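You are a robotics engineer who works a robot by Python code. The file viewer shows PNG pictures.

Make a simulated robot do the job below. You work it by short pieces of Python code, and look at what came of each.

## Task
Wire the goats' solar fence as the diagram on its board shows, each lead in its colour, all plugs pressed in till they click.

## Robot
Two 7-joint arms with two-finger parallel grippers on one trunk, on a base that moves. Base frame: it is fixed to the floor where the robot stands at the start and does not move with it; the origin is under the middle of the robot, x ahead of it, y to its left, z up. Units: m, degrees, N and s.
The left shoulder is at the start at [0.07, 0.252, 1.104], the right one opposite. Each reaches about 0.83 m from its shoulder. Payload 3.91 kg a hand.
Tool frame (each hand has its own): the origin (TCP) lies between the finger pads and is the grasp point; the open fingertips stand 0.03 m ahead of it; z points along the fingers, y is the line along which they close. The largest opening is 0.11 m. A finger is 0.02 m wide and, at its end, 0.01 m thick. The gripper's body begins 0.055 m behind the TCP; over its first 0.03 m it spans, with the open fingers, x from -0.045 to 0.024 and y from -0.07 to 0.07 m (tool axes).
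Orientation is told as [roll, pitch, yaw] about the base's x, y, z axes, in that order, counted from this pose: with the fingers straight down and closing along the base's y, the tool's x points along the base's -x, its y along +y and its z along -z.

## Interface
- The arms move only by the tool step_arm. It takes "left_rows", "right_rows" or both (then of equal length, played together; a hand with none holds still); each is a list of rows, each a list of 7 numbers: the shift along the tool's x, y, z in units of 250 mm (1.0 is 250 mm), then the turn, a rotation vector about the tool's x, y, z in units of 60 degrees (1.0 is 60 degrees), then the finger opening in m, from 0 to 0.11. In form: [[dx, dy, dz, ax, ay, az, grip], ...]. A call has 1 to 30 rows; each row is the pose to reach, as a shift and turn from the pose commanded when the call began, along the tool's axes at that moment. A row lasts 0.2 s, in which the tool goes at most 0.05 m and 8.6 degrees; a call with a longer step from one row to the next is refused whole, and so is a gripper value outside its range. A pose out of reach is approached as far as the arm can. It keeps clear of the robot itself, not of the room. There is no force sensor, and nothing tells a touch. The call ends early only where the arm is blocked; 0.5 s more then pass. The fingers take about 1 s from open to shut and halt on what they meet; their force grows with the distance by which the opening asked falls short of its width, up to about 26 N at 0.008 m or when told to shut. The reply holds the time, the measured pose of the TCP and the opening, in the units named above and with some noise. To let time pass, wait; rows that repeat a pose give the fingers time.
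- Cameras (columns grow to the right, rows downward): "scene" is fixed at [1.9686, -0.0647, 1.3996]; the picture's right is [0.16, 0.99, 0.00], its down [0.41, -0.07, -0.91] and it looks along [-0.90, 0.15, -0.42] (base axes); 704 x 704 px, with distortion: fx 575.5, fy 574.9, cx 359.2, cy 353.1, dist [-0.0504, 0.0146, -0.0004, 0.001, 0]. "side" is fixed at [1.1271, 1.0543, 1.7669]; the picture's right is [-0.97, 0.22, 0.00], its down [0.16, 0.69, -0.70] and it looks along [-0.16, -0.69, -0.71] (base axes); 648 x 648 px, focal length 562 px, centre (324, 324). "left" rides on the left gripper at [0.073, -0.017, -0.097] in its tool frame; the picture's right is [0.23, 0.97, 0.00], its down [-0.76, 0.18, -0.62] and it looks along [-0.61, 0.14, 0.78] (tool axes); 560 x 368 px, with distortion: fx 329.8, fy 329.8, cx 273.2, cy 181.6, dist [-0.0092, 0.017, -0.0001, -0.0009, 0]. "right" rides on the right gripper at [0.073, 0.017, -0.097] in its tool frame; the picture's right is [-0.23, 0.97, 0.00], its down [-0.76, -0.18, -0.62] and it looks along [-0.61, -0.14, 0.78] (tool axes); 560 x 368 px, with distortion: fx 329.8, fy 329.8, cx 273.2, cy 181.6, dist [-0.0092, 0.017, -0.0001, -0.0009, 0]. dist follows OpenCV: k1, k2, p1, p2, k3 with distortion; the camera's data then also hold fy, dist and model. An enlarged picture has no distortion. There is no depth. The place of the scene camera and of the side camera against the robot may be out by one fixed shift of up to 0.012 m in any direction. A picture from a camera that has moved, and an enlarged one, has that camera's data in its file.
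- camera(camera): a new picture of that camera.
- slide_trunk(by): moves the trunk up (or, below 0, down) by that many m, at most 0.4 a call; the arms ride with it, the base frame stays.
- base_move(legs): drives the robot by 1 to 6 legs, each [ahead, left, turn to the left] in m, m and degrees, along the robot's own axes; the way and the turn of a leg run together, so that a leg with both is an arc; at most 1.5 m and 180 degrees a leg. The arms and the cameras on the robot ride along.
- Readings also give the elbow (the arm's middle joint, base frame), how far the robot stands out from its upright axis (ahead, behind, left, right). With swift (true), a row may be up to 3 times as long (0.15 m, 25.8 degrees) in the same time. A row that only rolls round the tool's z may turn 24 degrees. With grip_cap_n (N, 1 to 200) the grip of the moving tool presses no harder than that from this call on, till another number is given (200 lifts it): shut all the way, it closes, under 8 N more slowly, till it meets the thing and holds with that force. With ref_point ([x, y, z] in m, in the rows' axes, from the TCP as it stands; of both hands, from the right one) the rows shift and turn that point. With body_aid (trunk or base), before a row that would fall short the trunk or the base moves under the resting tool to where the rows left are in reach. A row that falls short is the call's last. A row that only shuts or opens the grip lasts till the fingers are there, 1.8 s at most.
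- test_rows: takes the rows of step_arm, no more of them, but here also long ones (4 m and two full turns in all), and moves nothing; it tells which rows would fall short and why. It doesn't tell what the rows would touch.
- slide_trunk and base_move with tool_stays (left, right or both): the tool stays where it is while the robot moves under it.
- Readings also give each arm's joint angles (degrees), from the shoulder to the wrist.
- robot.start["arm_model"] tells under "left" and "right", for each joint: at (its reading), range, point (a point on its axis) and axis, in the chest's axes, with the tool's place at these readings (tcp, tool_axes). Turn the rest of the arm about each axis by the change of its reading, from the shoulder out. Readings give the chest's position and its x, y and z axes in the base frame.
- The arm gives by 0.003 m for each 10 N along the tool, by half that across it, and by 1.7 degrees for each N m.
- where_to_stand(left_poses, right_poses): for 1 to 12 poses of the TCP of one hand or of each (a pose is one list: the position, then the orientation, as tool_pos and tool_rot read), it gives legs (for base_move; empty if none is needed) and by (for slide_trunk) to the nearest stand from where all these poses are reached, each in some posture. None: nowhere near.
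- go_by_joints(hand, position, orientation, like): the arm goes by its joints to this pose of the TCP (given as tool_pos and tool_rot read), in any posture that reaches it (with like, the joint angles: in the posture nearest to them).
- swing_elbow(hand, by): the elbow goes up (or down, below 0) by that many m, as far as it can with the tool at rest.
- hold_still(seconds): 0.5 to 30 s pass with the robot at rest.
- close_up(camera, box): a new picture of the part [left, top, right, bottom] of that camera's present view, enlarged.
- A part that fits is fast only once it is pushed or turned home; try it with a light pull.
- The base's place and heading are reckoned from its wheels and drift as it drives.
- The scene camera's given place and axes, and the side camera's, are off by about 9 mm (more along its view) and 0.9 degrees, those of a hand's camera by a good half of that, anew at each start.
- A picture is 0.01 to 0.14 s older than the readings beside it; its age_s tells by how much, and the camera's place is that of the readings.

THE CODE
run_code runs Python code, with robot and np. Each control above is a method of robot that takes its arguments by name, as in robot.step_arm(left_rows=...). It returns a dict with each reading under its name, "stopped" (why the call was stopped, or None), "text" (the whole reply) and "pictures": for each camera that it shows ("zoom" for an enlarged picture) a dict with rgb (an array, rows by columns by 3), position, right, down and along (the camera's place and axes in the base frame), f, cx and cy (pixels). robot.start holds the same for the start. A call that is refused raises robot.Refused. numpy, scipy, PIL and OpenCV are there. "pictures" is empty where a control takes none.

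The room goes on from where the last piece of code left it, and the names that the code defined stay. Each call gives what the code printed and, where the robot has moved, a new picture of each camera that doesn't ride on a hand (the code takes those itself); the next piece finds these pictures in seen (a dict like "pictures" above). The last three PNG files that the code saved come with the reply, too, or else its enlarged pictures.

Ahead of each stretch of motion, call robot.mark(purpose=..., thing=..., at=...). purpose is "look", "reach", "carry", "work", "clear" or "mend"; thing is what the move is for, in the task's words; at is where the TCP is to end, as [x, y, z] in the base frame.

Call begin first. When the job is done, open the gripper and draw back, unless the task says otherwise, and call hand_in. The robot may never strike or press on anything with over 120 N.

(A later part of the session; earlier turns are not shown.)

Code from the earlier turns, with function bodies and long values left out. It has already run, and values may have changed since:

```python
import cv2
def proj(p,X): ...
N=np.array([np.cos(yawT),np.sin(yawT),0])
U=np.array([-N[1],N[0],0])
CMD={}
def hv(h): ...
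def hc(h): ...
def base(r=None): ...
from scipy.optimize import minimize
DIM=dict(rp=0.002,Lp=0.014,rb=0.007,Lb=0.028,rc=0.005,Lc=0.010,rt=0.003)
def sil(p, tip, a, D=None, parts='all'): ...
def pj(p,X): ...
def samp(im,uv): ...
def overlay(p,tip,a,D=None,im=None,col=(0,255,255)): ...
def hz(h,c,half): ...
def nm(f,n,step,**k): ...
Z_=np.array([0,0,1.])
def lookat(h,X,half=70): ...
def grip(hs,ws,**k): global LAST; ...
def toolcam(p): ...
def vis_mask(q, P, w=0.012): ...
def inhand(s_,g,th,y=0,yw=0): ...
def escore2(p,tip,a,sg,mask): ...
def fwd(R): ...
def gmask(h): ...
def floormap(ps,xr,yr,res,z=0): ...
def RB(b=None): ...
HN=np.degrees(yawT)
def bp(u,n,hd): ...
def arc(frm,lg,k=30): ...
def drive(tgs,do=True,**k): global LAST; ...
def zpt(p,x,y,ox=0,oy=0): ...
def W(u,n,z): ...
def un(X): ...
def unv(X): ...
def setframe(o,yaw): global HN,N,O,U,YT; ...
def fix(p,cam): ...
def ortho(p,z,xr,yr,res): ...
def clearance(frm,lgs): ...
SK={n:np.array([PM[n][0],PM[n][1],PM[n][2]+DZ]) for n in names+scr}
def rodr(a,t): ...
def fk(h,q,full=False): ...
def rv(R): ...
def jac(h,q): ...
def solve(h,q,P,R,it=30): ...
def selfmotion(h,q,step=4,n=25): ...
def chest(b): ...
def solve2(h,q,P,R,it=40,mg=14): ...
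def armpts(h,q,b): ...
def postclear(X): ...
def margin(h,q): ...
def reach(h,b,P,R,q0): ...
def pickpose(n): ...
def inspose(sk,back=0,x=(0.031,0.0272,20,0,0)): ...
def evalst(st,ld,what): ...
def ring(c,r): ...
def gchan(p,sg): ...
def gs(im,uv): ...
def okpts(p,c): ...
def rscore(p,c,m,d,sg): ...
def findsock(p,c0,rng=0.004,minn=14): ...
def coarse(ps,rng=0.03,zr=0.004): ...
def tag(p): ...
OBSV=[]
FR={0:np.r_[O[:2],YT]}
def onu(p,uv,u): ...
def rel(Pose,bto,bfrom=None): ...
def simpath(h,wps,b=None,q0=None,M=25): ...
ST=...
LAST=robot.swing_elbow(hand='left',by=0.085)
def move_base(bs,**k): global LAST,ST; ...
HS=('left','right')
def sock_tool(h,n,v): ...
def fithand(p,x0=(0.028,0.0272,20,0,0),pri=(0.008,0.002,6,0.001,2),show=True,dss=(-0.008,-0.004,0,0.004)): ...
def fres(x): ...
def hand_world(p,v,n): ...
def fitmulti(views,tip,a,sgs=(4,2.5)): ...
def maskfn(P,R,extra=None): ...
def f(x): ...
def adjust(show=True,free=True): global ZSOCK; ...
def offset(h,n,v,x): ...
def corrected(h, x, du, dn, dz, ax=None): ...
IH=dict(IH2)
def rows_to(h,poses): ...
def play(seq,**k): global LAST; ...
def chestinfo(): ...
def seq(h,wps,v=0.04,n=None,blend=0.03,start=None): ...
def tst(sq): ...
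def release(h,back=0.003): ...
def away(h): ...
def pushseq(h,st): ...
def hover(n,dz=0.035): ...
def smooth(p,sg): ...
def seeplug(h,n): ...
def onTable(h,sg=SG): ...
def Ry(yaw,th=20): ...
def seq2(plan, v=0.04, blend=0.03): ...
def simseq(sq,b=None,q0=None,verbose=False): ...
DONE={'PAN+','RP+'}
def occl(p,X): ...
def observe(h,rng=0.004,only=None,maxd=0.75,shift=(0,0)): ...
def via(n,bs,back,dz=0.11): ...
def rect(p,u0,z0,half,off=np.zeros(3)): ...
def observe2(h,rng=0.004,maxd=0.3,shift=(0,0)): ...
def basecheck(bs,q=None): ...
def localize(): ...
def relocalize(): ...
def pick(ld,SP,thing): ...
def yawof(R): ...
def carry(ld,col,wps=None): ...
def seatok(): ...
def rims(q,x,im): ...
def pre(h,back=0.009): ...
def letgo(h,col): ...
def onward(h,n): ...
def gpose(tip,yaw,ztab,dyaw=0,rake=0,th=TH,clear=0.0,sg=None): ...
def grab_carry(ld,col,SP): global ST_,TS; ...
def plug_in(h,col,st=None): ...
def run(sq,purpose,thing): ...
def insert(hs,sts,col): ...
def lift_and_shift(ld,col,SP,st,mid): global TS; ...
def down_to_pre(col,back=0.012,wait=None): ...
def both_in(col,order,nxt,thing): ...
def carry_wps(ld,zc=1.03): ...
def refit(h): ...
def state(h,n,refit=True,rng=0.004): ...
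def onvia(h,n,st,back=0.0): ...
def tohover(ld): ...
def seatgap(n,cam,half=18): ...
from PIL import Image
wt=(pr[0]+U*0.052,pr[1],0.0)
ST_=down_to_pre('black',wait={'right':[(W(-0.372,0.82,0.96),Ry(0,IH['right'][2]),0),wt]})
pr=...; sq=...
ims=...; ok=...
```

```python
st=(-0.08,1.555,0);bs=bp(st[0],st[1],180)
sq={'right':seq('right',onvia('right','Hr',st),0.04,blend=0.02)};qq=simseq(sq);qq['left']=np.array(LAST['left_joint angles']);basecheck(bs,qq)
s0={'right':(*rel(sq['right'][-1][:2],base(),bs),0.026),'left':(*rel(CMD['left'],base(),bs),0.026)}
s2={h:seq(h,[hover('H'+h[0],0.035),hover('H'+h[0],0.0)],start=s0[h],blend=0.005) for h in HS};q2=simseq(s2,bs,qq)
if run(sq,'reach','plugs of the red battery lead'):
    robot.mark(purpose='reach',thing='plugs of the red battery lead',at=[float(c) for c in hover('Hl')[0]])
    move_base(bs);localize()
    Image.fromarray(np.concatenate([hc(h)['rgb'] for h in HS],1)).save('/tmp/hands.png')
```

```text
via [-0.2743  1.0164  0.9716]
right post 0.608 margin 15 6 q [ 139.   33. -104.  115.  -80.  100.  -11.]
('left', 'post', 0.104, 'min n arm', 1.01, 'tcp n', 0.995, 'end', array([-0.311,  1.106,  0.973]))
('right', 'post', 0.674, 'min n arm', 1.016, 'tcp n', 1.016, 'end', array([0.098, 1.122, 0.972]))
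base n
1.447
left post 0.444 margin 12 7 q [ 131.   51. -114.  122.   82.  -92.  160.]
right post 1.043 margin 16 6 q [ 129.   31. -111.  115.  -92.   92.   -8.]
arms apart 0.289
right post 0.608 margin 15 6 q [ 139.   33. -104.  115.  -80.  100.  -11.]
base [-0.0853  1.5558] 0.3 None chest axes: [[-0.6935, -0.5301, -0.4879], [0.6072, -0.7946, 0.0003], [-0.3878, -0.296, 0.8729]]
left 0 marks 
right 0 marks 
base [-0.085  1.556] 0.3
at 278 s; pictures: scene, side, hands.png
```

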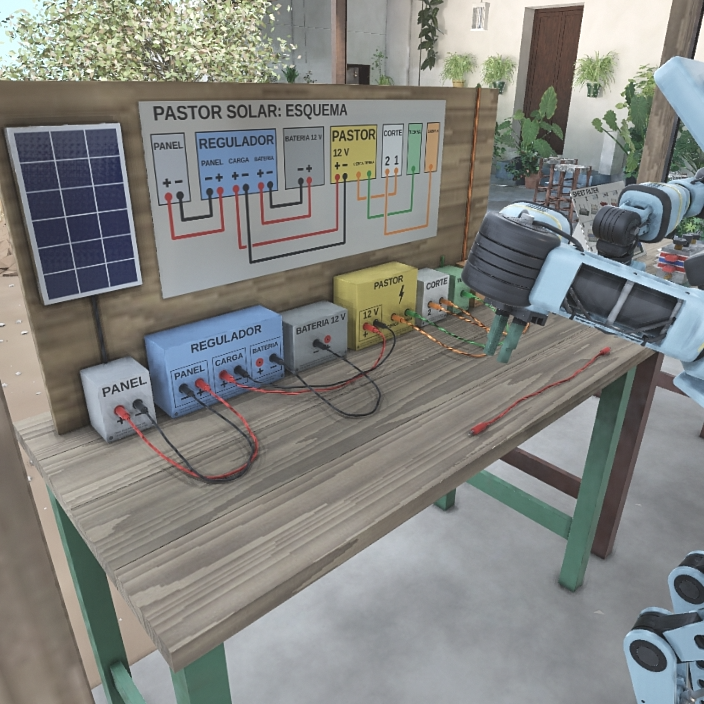

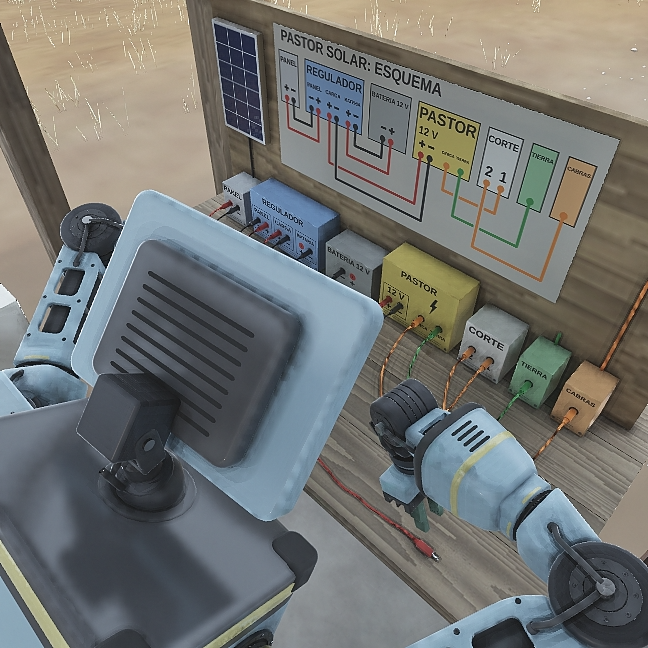

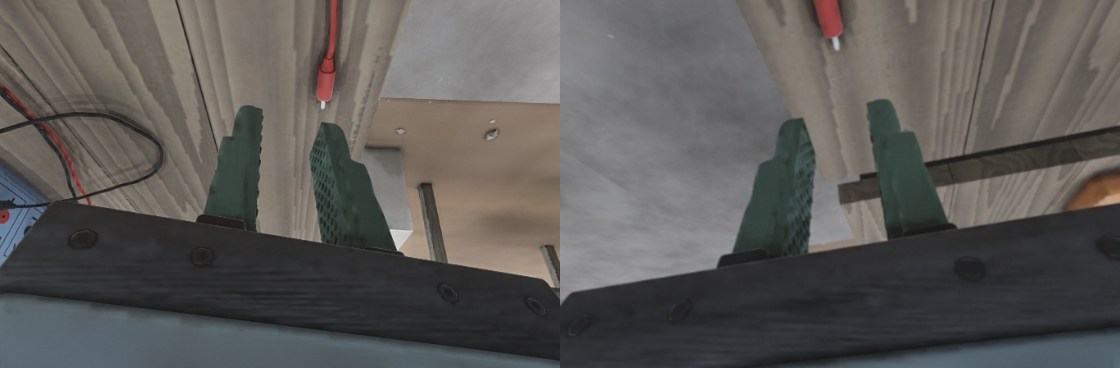

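```python
SP=tohover('H')
if SP: Image.fromarray(np.concatenate([cv2.resize(SP[h]['im'],(600,600)) for h in HS],1)).save('/tmp/sp.png')
chestinfo()
```

```text
left post 0.444 margin 13 7 q [ 136.   50. -114.  122.   87.  -94.  159.]
right post 1.037 margin 16 6 q [ 133.   33. -108.  116.  -88.   95.   -9.]
arms apart 0.29
left Hl vs map [-2.9 -2.2  0. ] yaw 0.9 free z -0.5 score 4.70 4.70
right Hr vs map [-3.4 -1.4  0. ] yaw 0.0 free z -1.3 score 4.43 4.46
chest [ 2.9 -3.6  2.1] base [-0.0852  1.5558  0.    ] give {'left': [-0.2, 0.2, -2.5], 'right': [0.1, 0.2, 0.1]}
at 279 s; pictures: scene, side, sp.png
```

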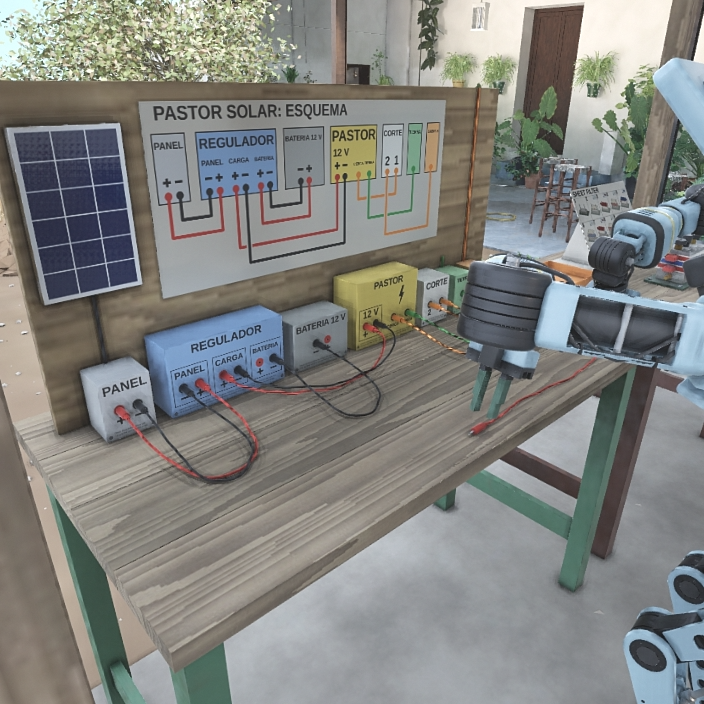

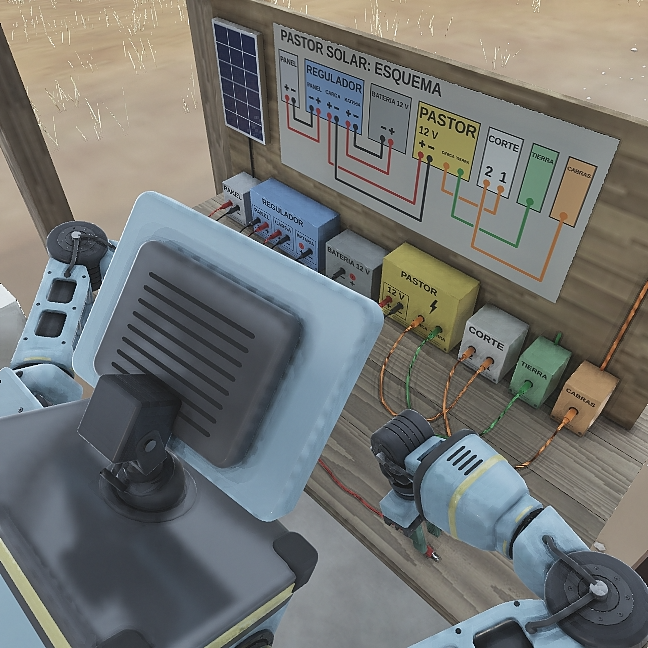

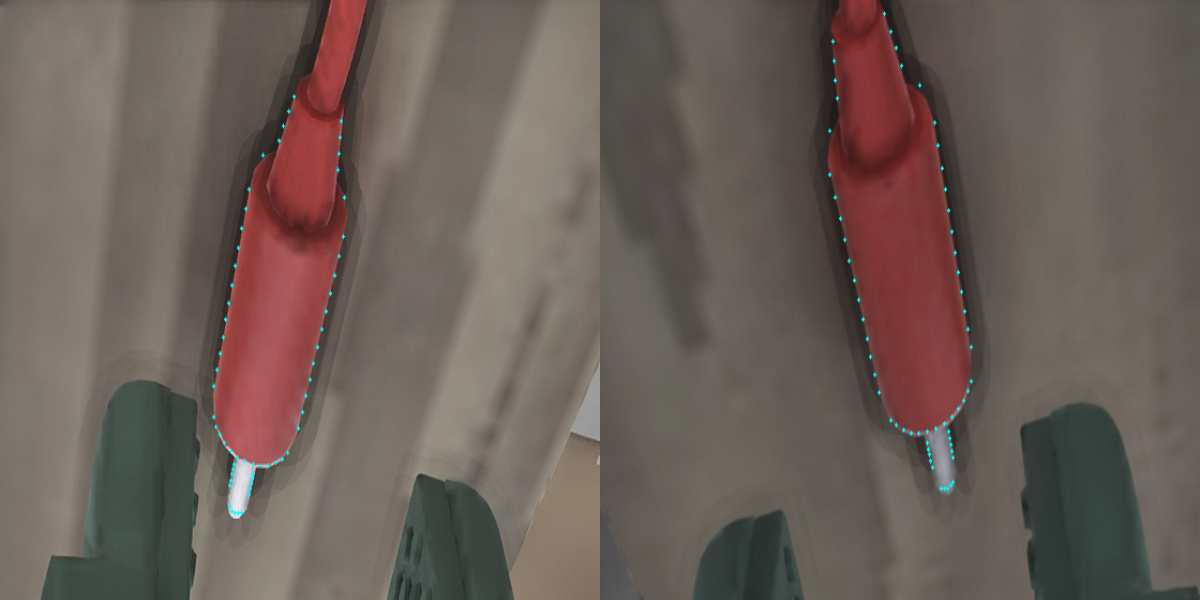

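```python
st=(-0.46,1.445,0);b=un(np.r_[base()[:2],0]);du,dn=b[0]-st[0],b[1]-st[1]
mid={'left':(-0.63+du,0.90+dn,1.055,20),'right':(-0.335+du,0.90+dn,1.055,-20)}
ims,ok=lift_and_shift('H','red',SP,st,mid);print(ok,{h:(IH[h]*[1e3,1e3,1,1e3,1]).round(1) for h in HS},[LAST[h+'_grip_width'] for h in HS])
if ims: Image.fromarray(np.concatenate([cv2.resize(i,(600,600)) for i in ims],1)).save('/tmp/pk.png')
Image.fromarray(np.concatenate([hc(h)['rgb'] for h in HS],1)).save('/tmp/hands.png')
```

```text
height error {'left': -0.2, 'right': 0.0}
left s,g,th,y,yaw [31.1 27.5 18.8 -0.3  0. ] tip [-29.4  -0.3  37.5] score 4.45
  g from height 26.8 w 0.0114
right s,g,th,y,yaw [28.6 27.  19.1  0.  -0.3] tip [-27.1  -0.1  36.4] score 4.12
  g from height 26.6 w 0.0115
left post 0.446 margin 12 7 q [ 144.   34. -100.  103.   89.  -89.   87.]
right post 1.016 margin 18 6 q [142.  29. -97. 101. -92.  91. -89.]
arms apart 0.246
('left', 'post', 0.135, 'min n arm', 0.965, 'tcp n', 0.899, 'end', array([-0.627,  0.899,  1.055]))
('right', 'post', 0.664, 'min n arm', 0.968, 'tcp n', 0.901, 'end', array([-0.332,  0.901,  1.055]))
base n
1.445
base [-0.4545  1.4399] -0.4 None chest axes: [[-0.6957, -0.5259, -0.4894], [0.6033, -0.7975, -0.0006], [-0.3899, -0.2957, 0.8721]]
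left 14 marks [-6.8  1.2]
right 7 marks [-6.8  1.5]
 rms 2.32 max 13.6 view err [ 1.3  0.   3.2  7.4 17.   3.2]
base [-0.437  1.438] 0.4
True {'left': array([31.1, 27.5, 18.8, -0.3,  0. ]), 'right': array([28.6, 27. , 19.1,  0. , -0.3])} [0.0114, 0.0115]
at 288 s; pictures: scene, side, pk.png, hands.png
```

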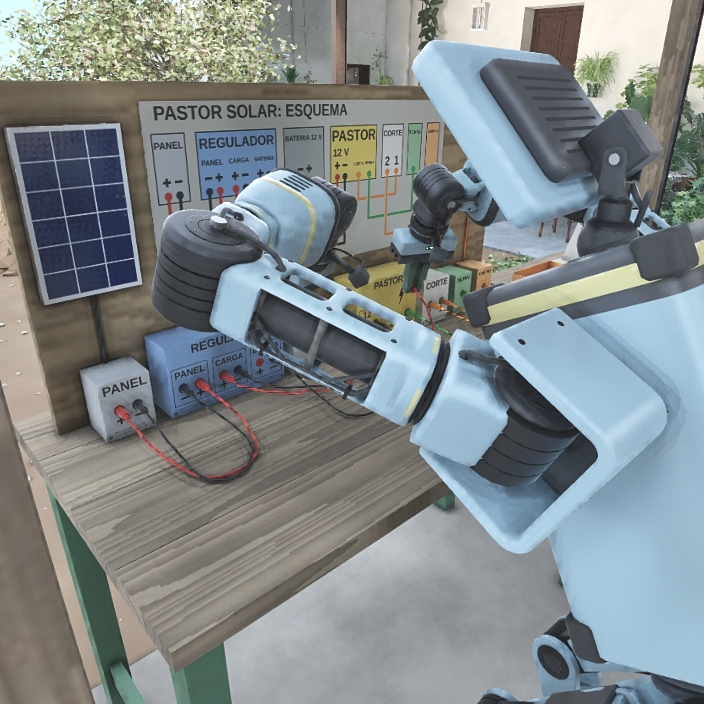

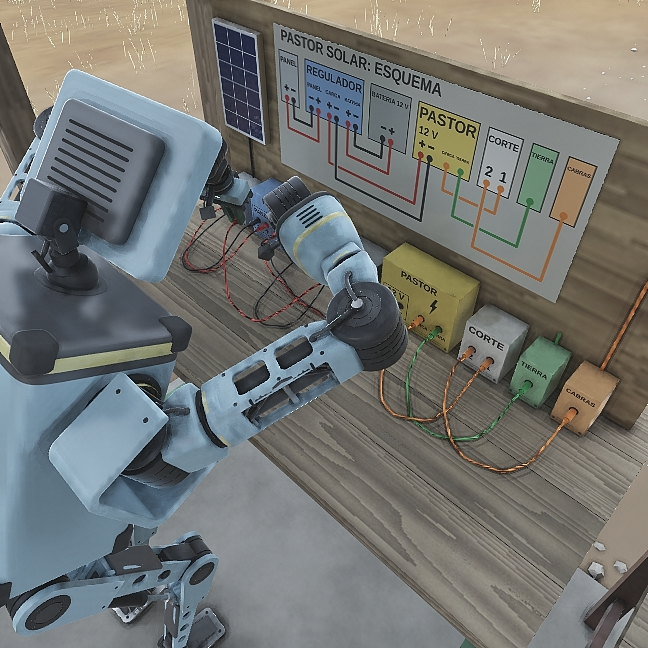

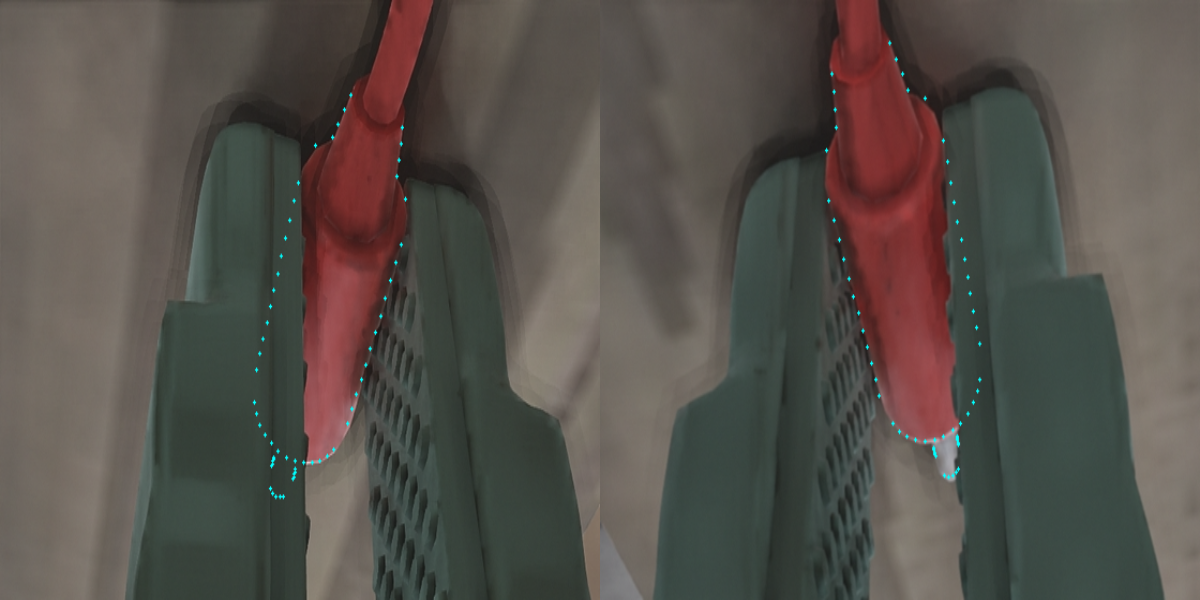

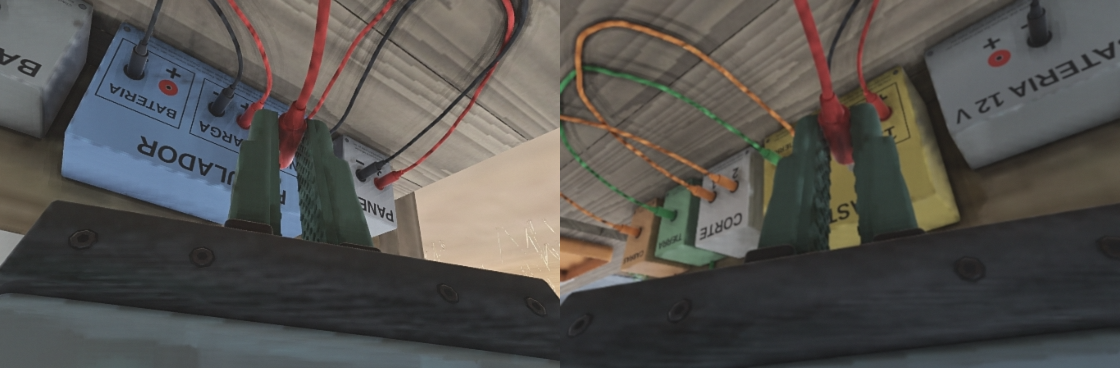

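```python
def dropst(): OBSV[:]=[o for o in OBSV if o['st']!=ST]
dropst();FR[ST]=FR[ST-1].copy();setframe(FR[ST][:2],FR[ST][2]);sh={}
for h in HS:
    f_,full=observe2(h,0.016,0.45);v=np.array([x[:2] for x in f_.values()]);sh[h]=np.median(v,0)*1e-3;print(h,len(v),np.percentile(v,[10,25,50,75,90],axis=0).round(1).tolist())
dropst()
for h in HS:
    f_,full=observe2(h,0.003,0.45,shift=tuple(sh[h]));v=np.array([x[:2] for x in f_.values()]);print(h,len(v),np.percentile(v,[0,25,50,75,100],axis=0).round(1).tolist())
adjust(True,False);b=base();print(un([b[0],b[1],0])[:2].round(3),round((b[2]-HN)%360-180,1))
dropst()
for h in HS:
    f_,full=observe2(h,0.003,0.45);v=np.array([x[:2] for x in f_.values()]);print(h,len(v),np.percentile(v,[0,25,50,75,100],axis=0).round(1).tolist())
adjust(True,False);b=base();print(un([b[0],b[1],0])[:2].round(3),round((b[2]-HN)%360-180,1))
```

```text
left 42 [[-7.3, 0.9], [-7.2, 1.1], [-7.0, 1.3], [-6.9, 1.6], [-6.7, 1.9]]
right 19 [[-9.6, 1.5], [-7.8, 1.7], [-7.1, 2.2], [-7.0, 3.4], [-6.8, 4.0]]
left 43 [[-8.3, 0.3], [-7.2, 1.2], [-7.1, 1.3], [-6.9, 1.8], [-6.7, 2.1]]
right 19 [[-8.4, 1.2], [-7.5, 1.5], [-7.1, 1.8], [-6.9, 2.6], [-6.6, 3.9]]
 rms 0.25 max 0.8 view err [0.3 0.2 0.5 1.6 2.6 0.8]
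[-0.452  1.443] -0.8
left 45 [[0.1, -0.3], [0.2, -0.1], [0.2, 0.0], [0.2, 0.0], [0.3, 0.4]]
right 23 [[-0.2, -0.8], [-0.2, -0.7], [-0.1, -0.6], [0.0, -0.3], [0.2, 0.3]]
 rms 0.22 max 0.7 view err [0.4 0.2 0.6 1.  2.9 0.4]
[-0.452  1.443] -0.8
at 288 s; pictures: 1156_zoom.png, 1157_zoom.png, 1158_zoom.png
```

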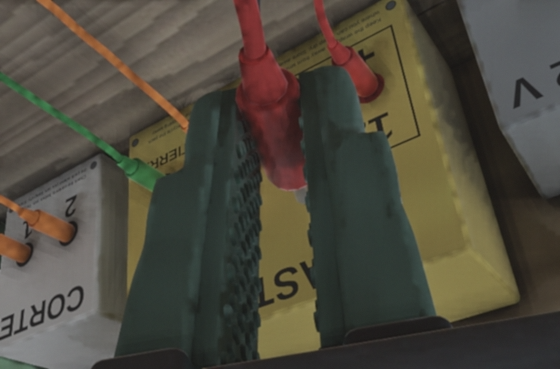

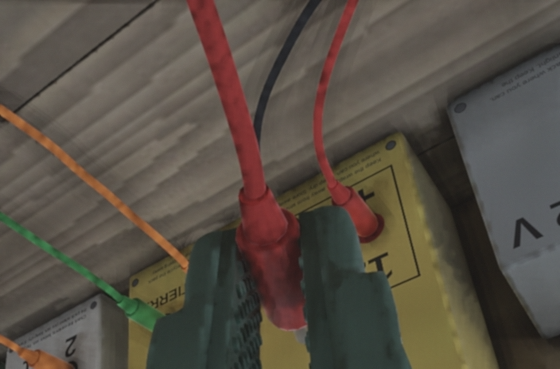

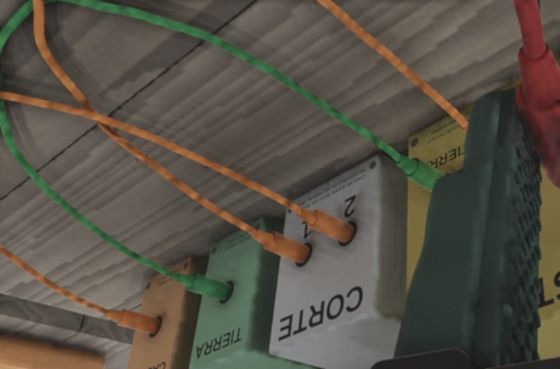

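```python
ST_=down_to_pre('red');chestinfo()
if ST_: Image.fromarray(np.concatenate([ST_[h]['im'] for h in HS if ST_[h]],1)).save('/tmp/ins.png')
Image.fromarray(np.concatenate([hc(h)['rgb'] for h in HS],1)).save('/tmp/hands.png')
```

```text
left post 0.146 margin 26 1 q [ 127.   23. -103.   77.   84.  -71.   57.]
right post 0.642 margin 25 4 q [ 125.    9. -100.   66.  -98.   73. -122.]
arms apart 0.175
left s,g,th,y,yaw [31.1 27.6 18.7 -0.1  0.3] tip [-29.5   0.1  37.6] score 4.57
right s,g,th,y,yaw [29.1 27.3 19.  -0.1 -0.2] tip [-27.5  -0.2  36.7] score 4.01
marks 13
left RB+ off [  1.4 -10.   -0.4] gap 23.5 axis [-0.013 -0.002] inhand [31.2 27.7 18.7 -0.   0.4] marks 5 w 0.0114
right B+ off [  0.8 -10.8  -2.1] gap 24.3 axis [0.    0.001] inhand [29.1 27.3 18.9 -0.1 -0.2] marks 8 w 0.0115
chest [-0.   1.   3.7] base [-0.4502  1.4424  0.    ] give {'left': [-0.7, -2.8, -0.4], 'right': [-1.5, 1.0, 0.9]}
at 290 s; pictures: scene, side, ins.png, hands.png
```

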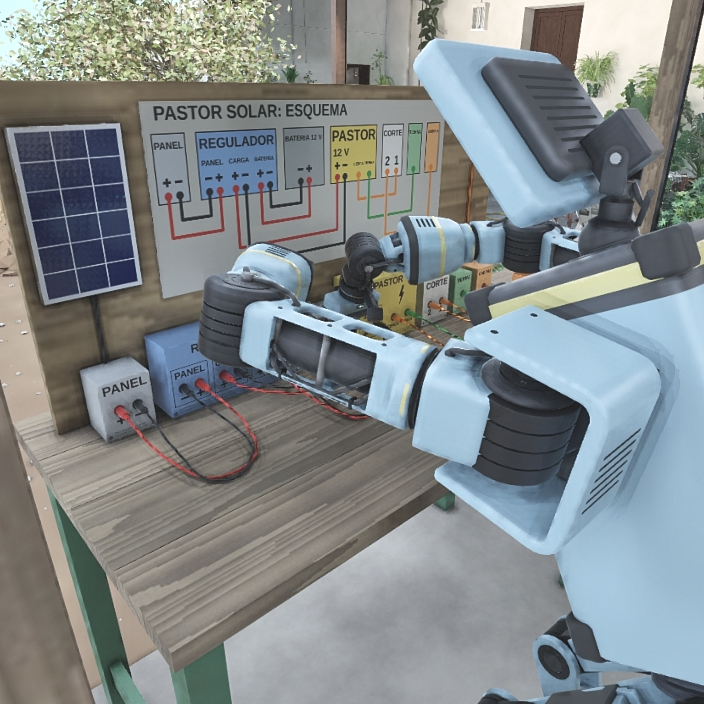

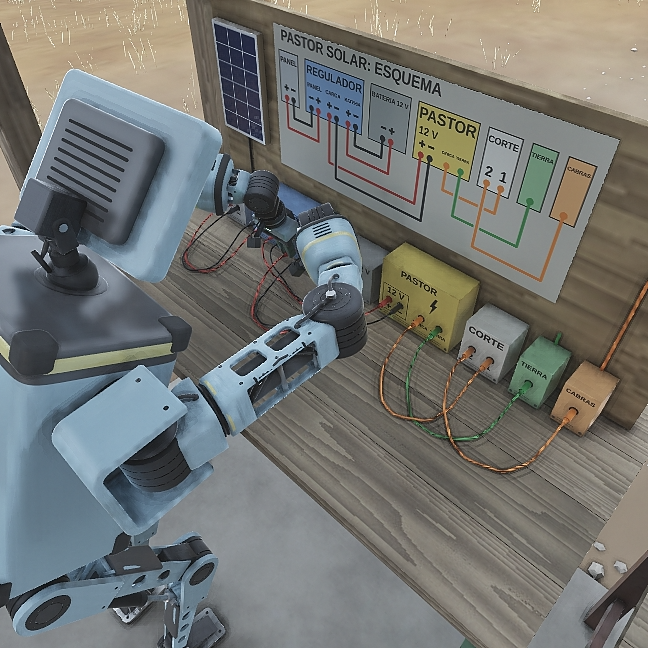

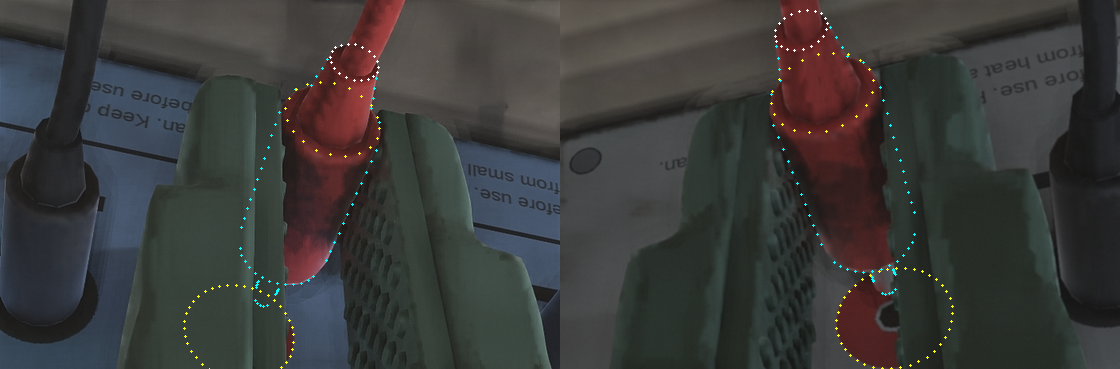

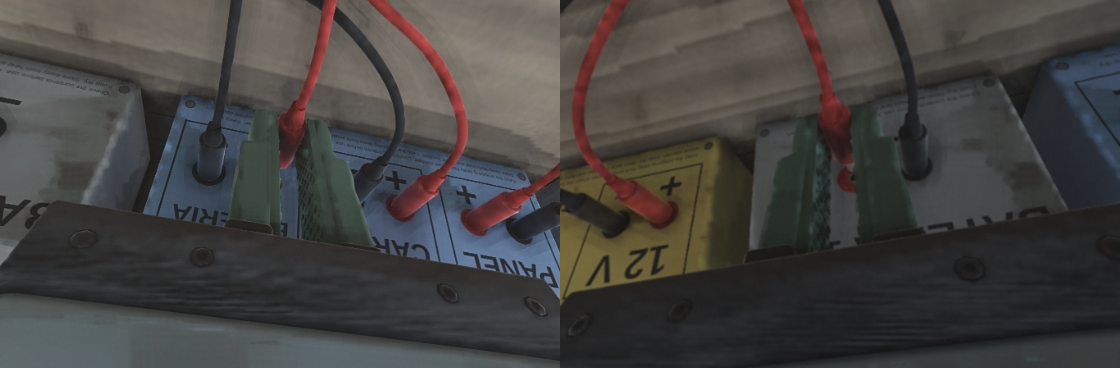

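```python
ok,ims=plug_in('left','red',ST_['left'])
if ok:
    ok,i2=plug_in('right','red');ims+=i2
print(ok,len(DONE));chestinfo()
if ims: Image.fromarray(np.concatenate(ims,1)).save('/tmp/ins.png')
```

```text
left RB+ off [-0.  13.5 -0.1] gap 0.0 axis [-0.001 -0.013] inhand [31.1 27.6 18.6 -0.   0.3] marks 8 w 0.0114
left RB+ off [-0.  13.6 -0.2] gap -0.1 axis [0.002 0.011] inhand [31.1 27.6 18.6 -0.   0.4] marks 7 w 0.0114
left ok
right B+ off [  0.9 -11.   -2.1] gap 24.5 axis [0.001 0.001] inhand [29.  27.3 18.9 -0.1 -0.2] marks 8 w 0.0115
right B+ off [ 0.2 13.5  0.6] gap -0.0 axis [ 0.002 -0.016] inhand [28.8 27.3 19.2 -0.  -0.1] marks 7 w 0.0115
right B+ off [-0.  13.5  0.4] gap 0.0 axis [-0.002  0.006] inhand [28.6 27.3 19.2 -0.  -0.1] marks 5 w 0.0119
right ok
True 18
chest [-1.3 -0.1  1.3] base [-0.4509  1.4424  0.    ] give {'left': [1.1, 0.4, -1.4], 'right': [1.1, 0.5, 1.9]}
at 297 s; pictures: scene, side, ins.png
```

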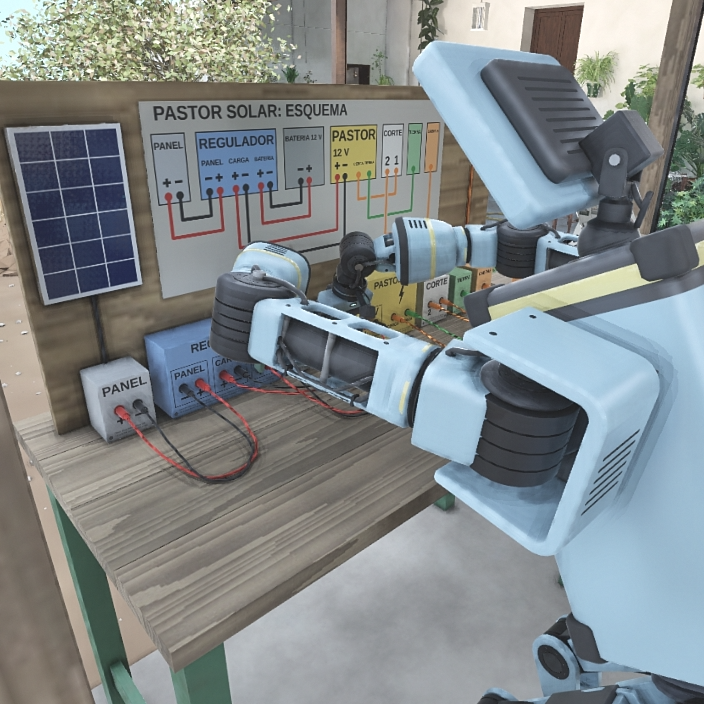

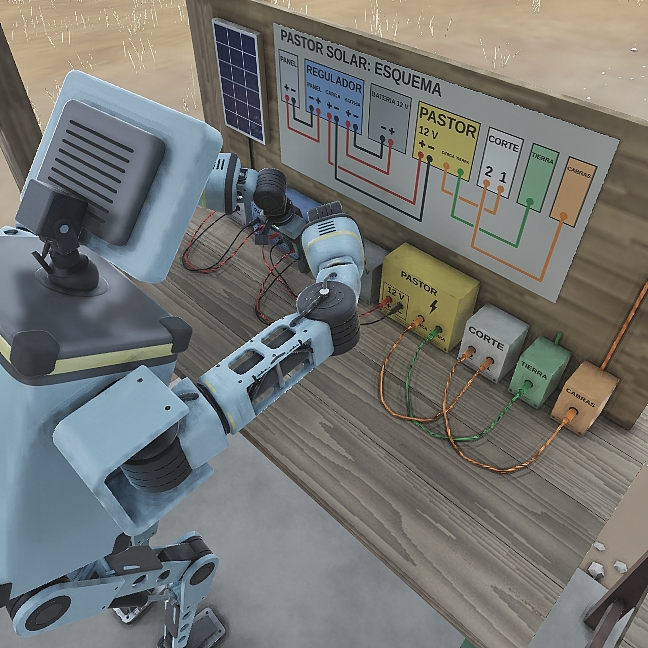

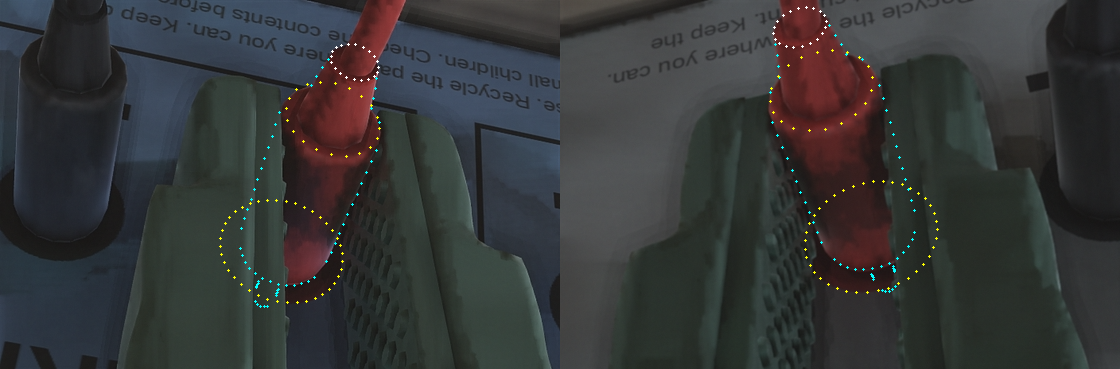

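```python
plan={'left':away('left')+[(W(-0.60,0.88,1.05),Ry(5,24),0.05),(W(-0.62,1.00,1.12),Ry(10,28),0.08)],
      'right':away('right')+[(W(-0.365,0.88,1.05),Ry(-5,24),0.05),(W(-0.29,1.00,1.12),Ry(-10,28),0.08)]}
sq=seq2(plan,0.04,0.02);qq=simseq(sq,verbose=True)
pc=min(postclear(armpts('left',qq['left'],base())[0]),1);print(pc)
if pc>0.09: print(run(sq,'clear','the wired fence'))
Image.fromarray(np.concatenate([hc(h)['rgb'] for h in HS],1)).save('/tmp/hands.png')
```

```text
left post [0.222, 0.209, 0.188, 0.171, 0.156, 0.143, 0.131, 0.121, 0.113, 0.108, 0.106] margin 14 1 q [156.  43. -94. 124.  96. -93.  91.]
right post 0.642 margin 19 1 q [151.  40. -89. 123. -86.  96. -89.]
arms apart 0.175
0.10585854048998616
left post 0.106 margin 14 1 q [156.  43. -94. 124.  96. -93.  91.]
right post 0.642 margin 19 1 q [151.  40. -89. 123. -86.  96. -89.]
arms apart 0.175
True
at 300 s; pictures: scene, side, hands.png
```

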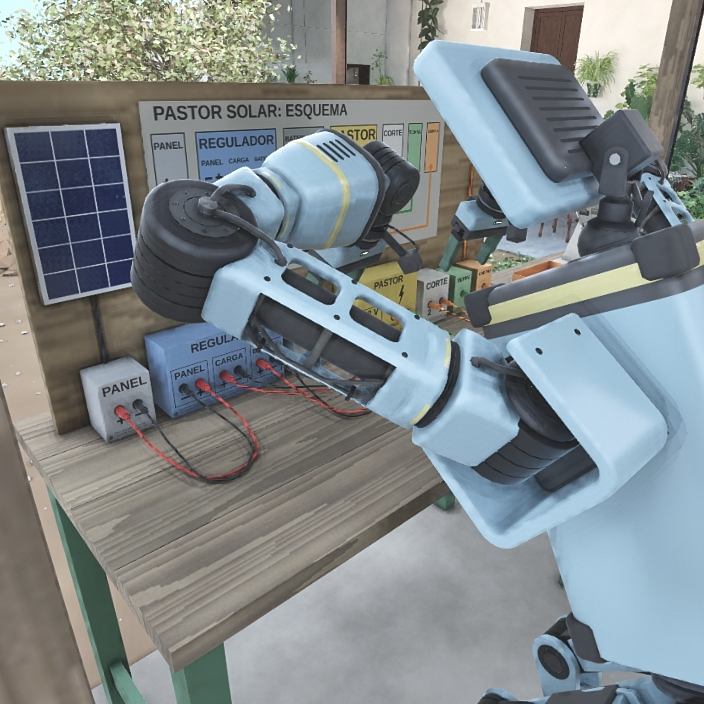

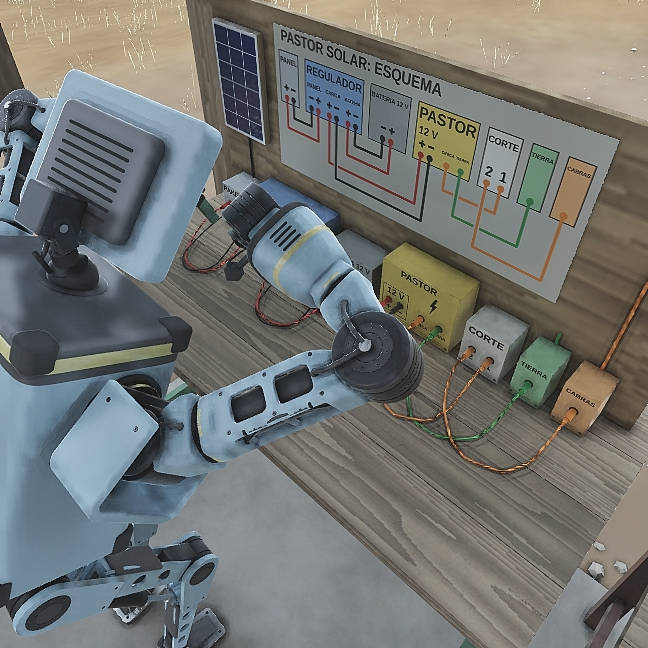

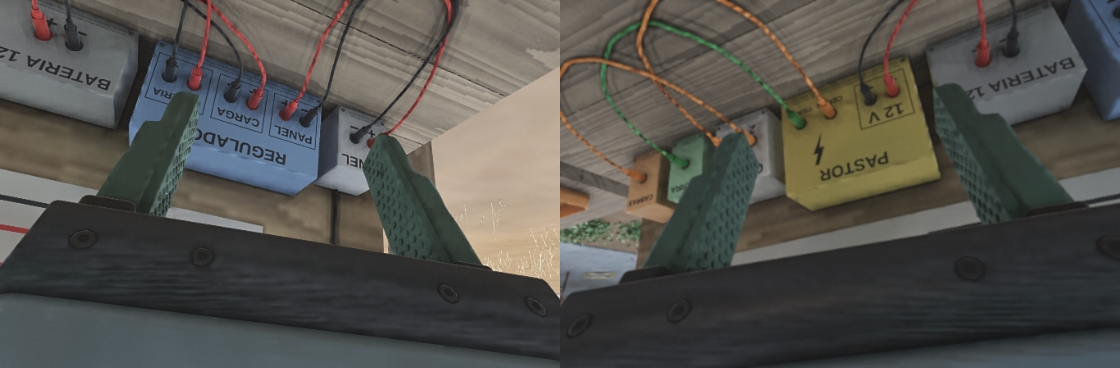

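```python
ims=[]
for n,c in [('PAN+','scene'),('PAN-','scene'),('RP-','scene'),('RP+','scene'),('C+','scene'),('C-','scene'),('P+','side'),('P-','side'),('CERCA','side'),('PT','side'),('K2','side'),('K1','side'),('T','side'),('CAB','side'),('K2','scene'),('RB+','scene')]:
    g,im=seatgap(n,c,22);print(n,c,round(g,1));ims.append(cv2.resize(im,(440,400)))
Image.fromarray(np.concatenate([np.concatenate(ims[i:i+4],1) for i in (0,4)],0)).save('/tmp/sg1.png')
Image.fromarray(np.concatenate([np.concatenate(ims[i:i+4],1) for i in (8,12)],0)).save('/tmp/sg2.png')
relocalize()
def handgap(n,h):
    full=hc(h);c=W(*SK[n])+N*0.018;p=hz(h,proj(full,c)[0],45)
    def f(x):
        a=-N+(x[1]*U+x[2]*Z_)*0.01;a/=np.linalg.norm(a);tip=W(*SK[n])+N*x[0]*1e-3+a*DIM['Lp']
        P_,Q_,T_=sil(p,tip,a);m=np.isin(T_,['body','front','back','cone']);u=pj(p,P_[m]);nn=pj(p,Q_[m])-u;nn/=np.linalg.norm(nn,axis=1)[:,None];im=smooth(p,2.0)
        return -np.average(np.sqrt(np.linalg.norm(samp(im,u+nn*2.4)-samp(im,u-nn*2.4),axis=1)+1),weights=np.where(np.isin(T_[m],['front','back']),2,1))+0.01*(x[1]**2+x[2]**2)
    o=min((minimize(f,[g,0,0],method='Nelder-Mead',options=dict(initial_simplex=np.array([[g,0,0],[g+0.6,0,0],[g,1,0],[g,0,1]]))) for g in(0,1.5,3.5)),key=lambda o:o.fun)
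    im=overlay(p,W(*SK[n])-N*DIM['Lp'],-N).copy();cv2.putText(im,'%s %.1f'%(n,o.x[0]),(5,25),0,0.8,(255,255,0),2);return o.x[0],im
ims=[]
for n,h in [('RB+','left'),('RB-','left'),('C-','left'),('RP-','left'),('B-','right'),('B+','right'),('P+','right'),('P-','right'),('CERCA','right')]:
    g,im=handgap(n,h);print(n,h,round(g,1));ims.append(cv2.resize(im,(560,368)))
Image.fromarray(np.concatenate([np.concatenate(ims[i:i+3],1) for i in (0,3,6)],0)).save('/tmp/sg3.png')
```

```text
PAN+ scene 0.7
PAN- scene 1.0
RP- scene 0.8
RP+ scene 0.7
C+ scene 0.7
C- scene 1.4
P+ side 2.0
P- side 0.1
CERCA side 0.4
PT side 0.5
K2 side 0.4
K1 side 0.7
T side 0.5
CAB side 0.8
K2 scene 0.4
RB+ scene 0.7
marks 46
RB+ left 0.2
RB- left -0.2
C- left 0.9
RP- left 0.5
B- right 0.6
B+ right 0.7
P+ right 1.2
P- right 0.3
CERCA right -0.8
at 300 s; pictures: sg1.png, sg2.png, sg3.png
```

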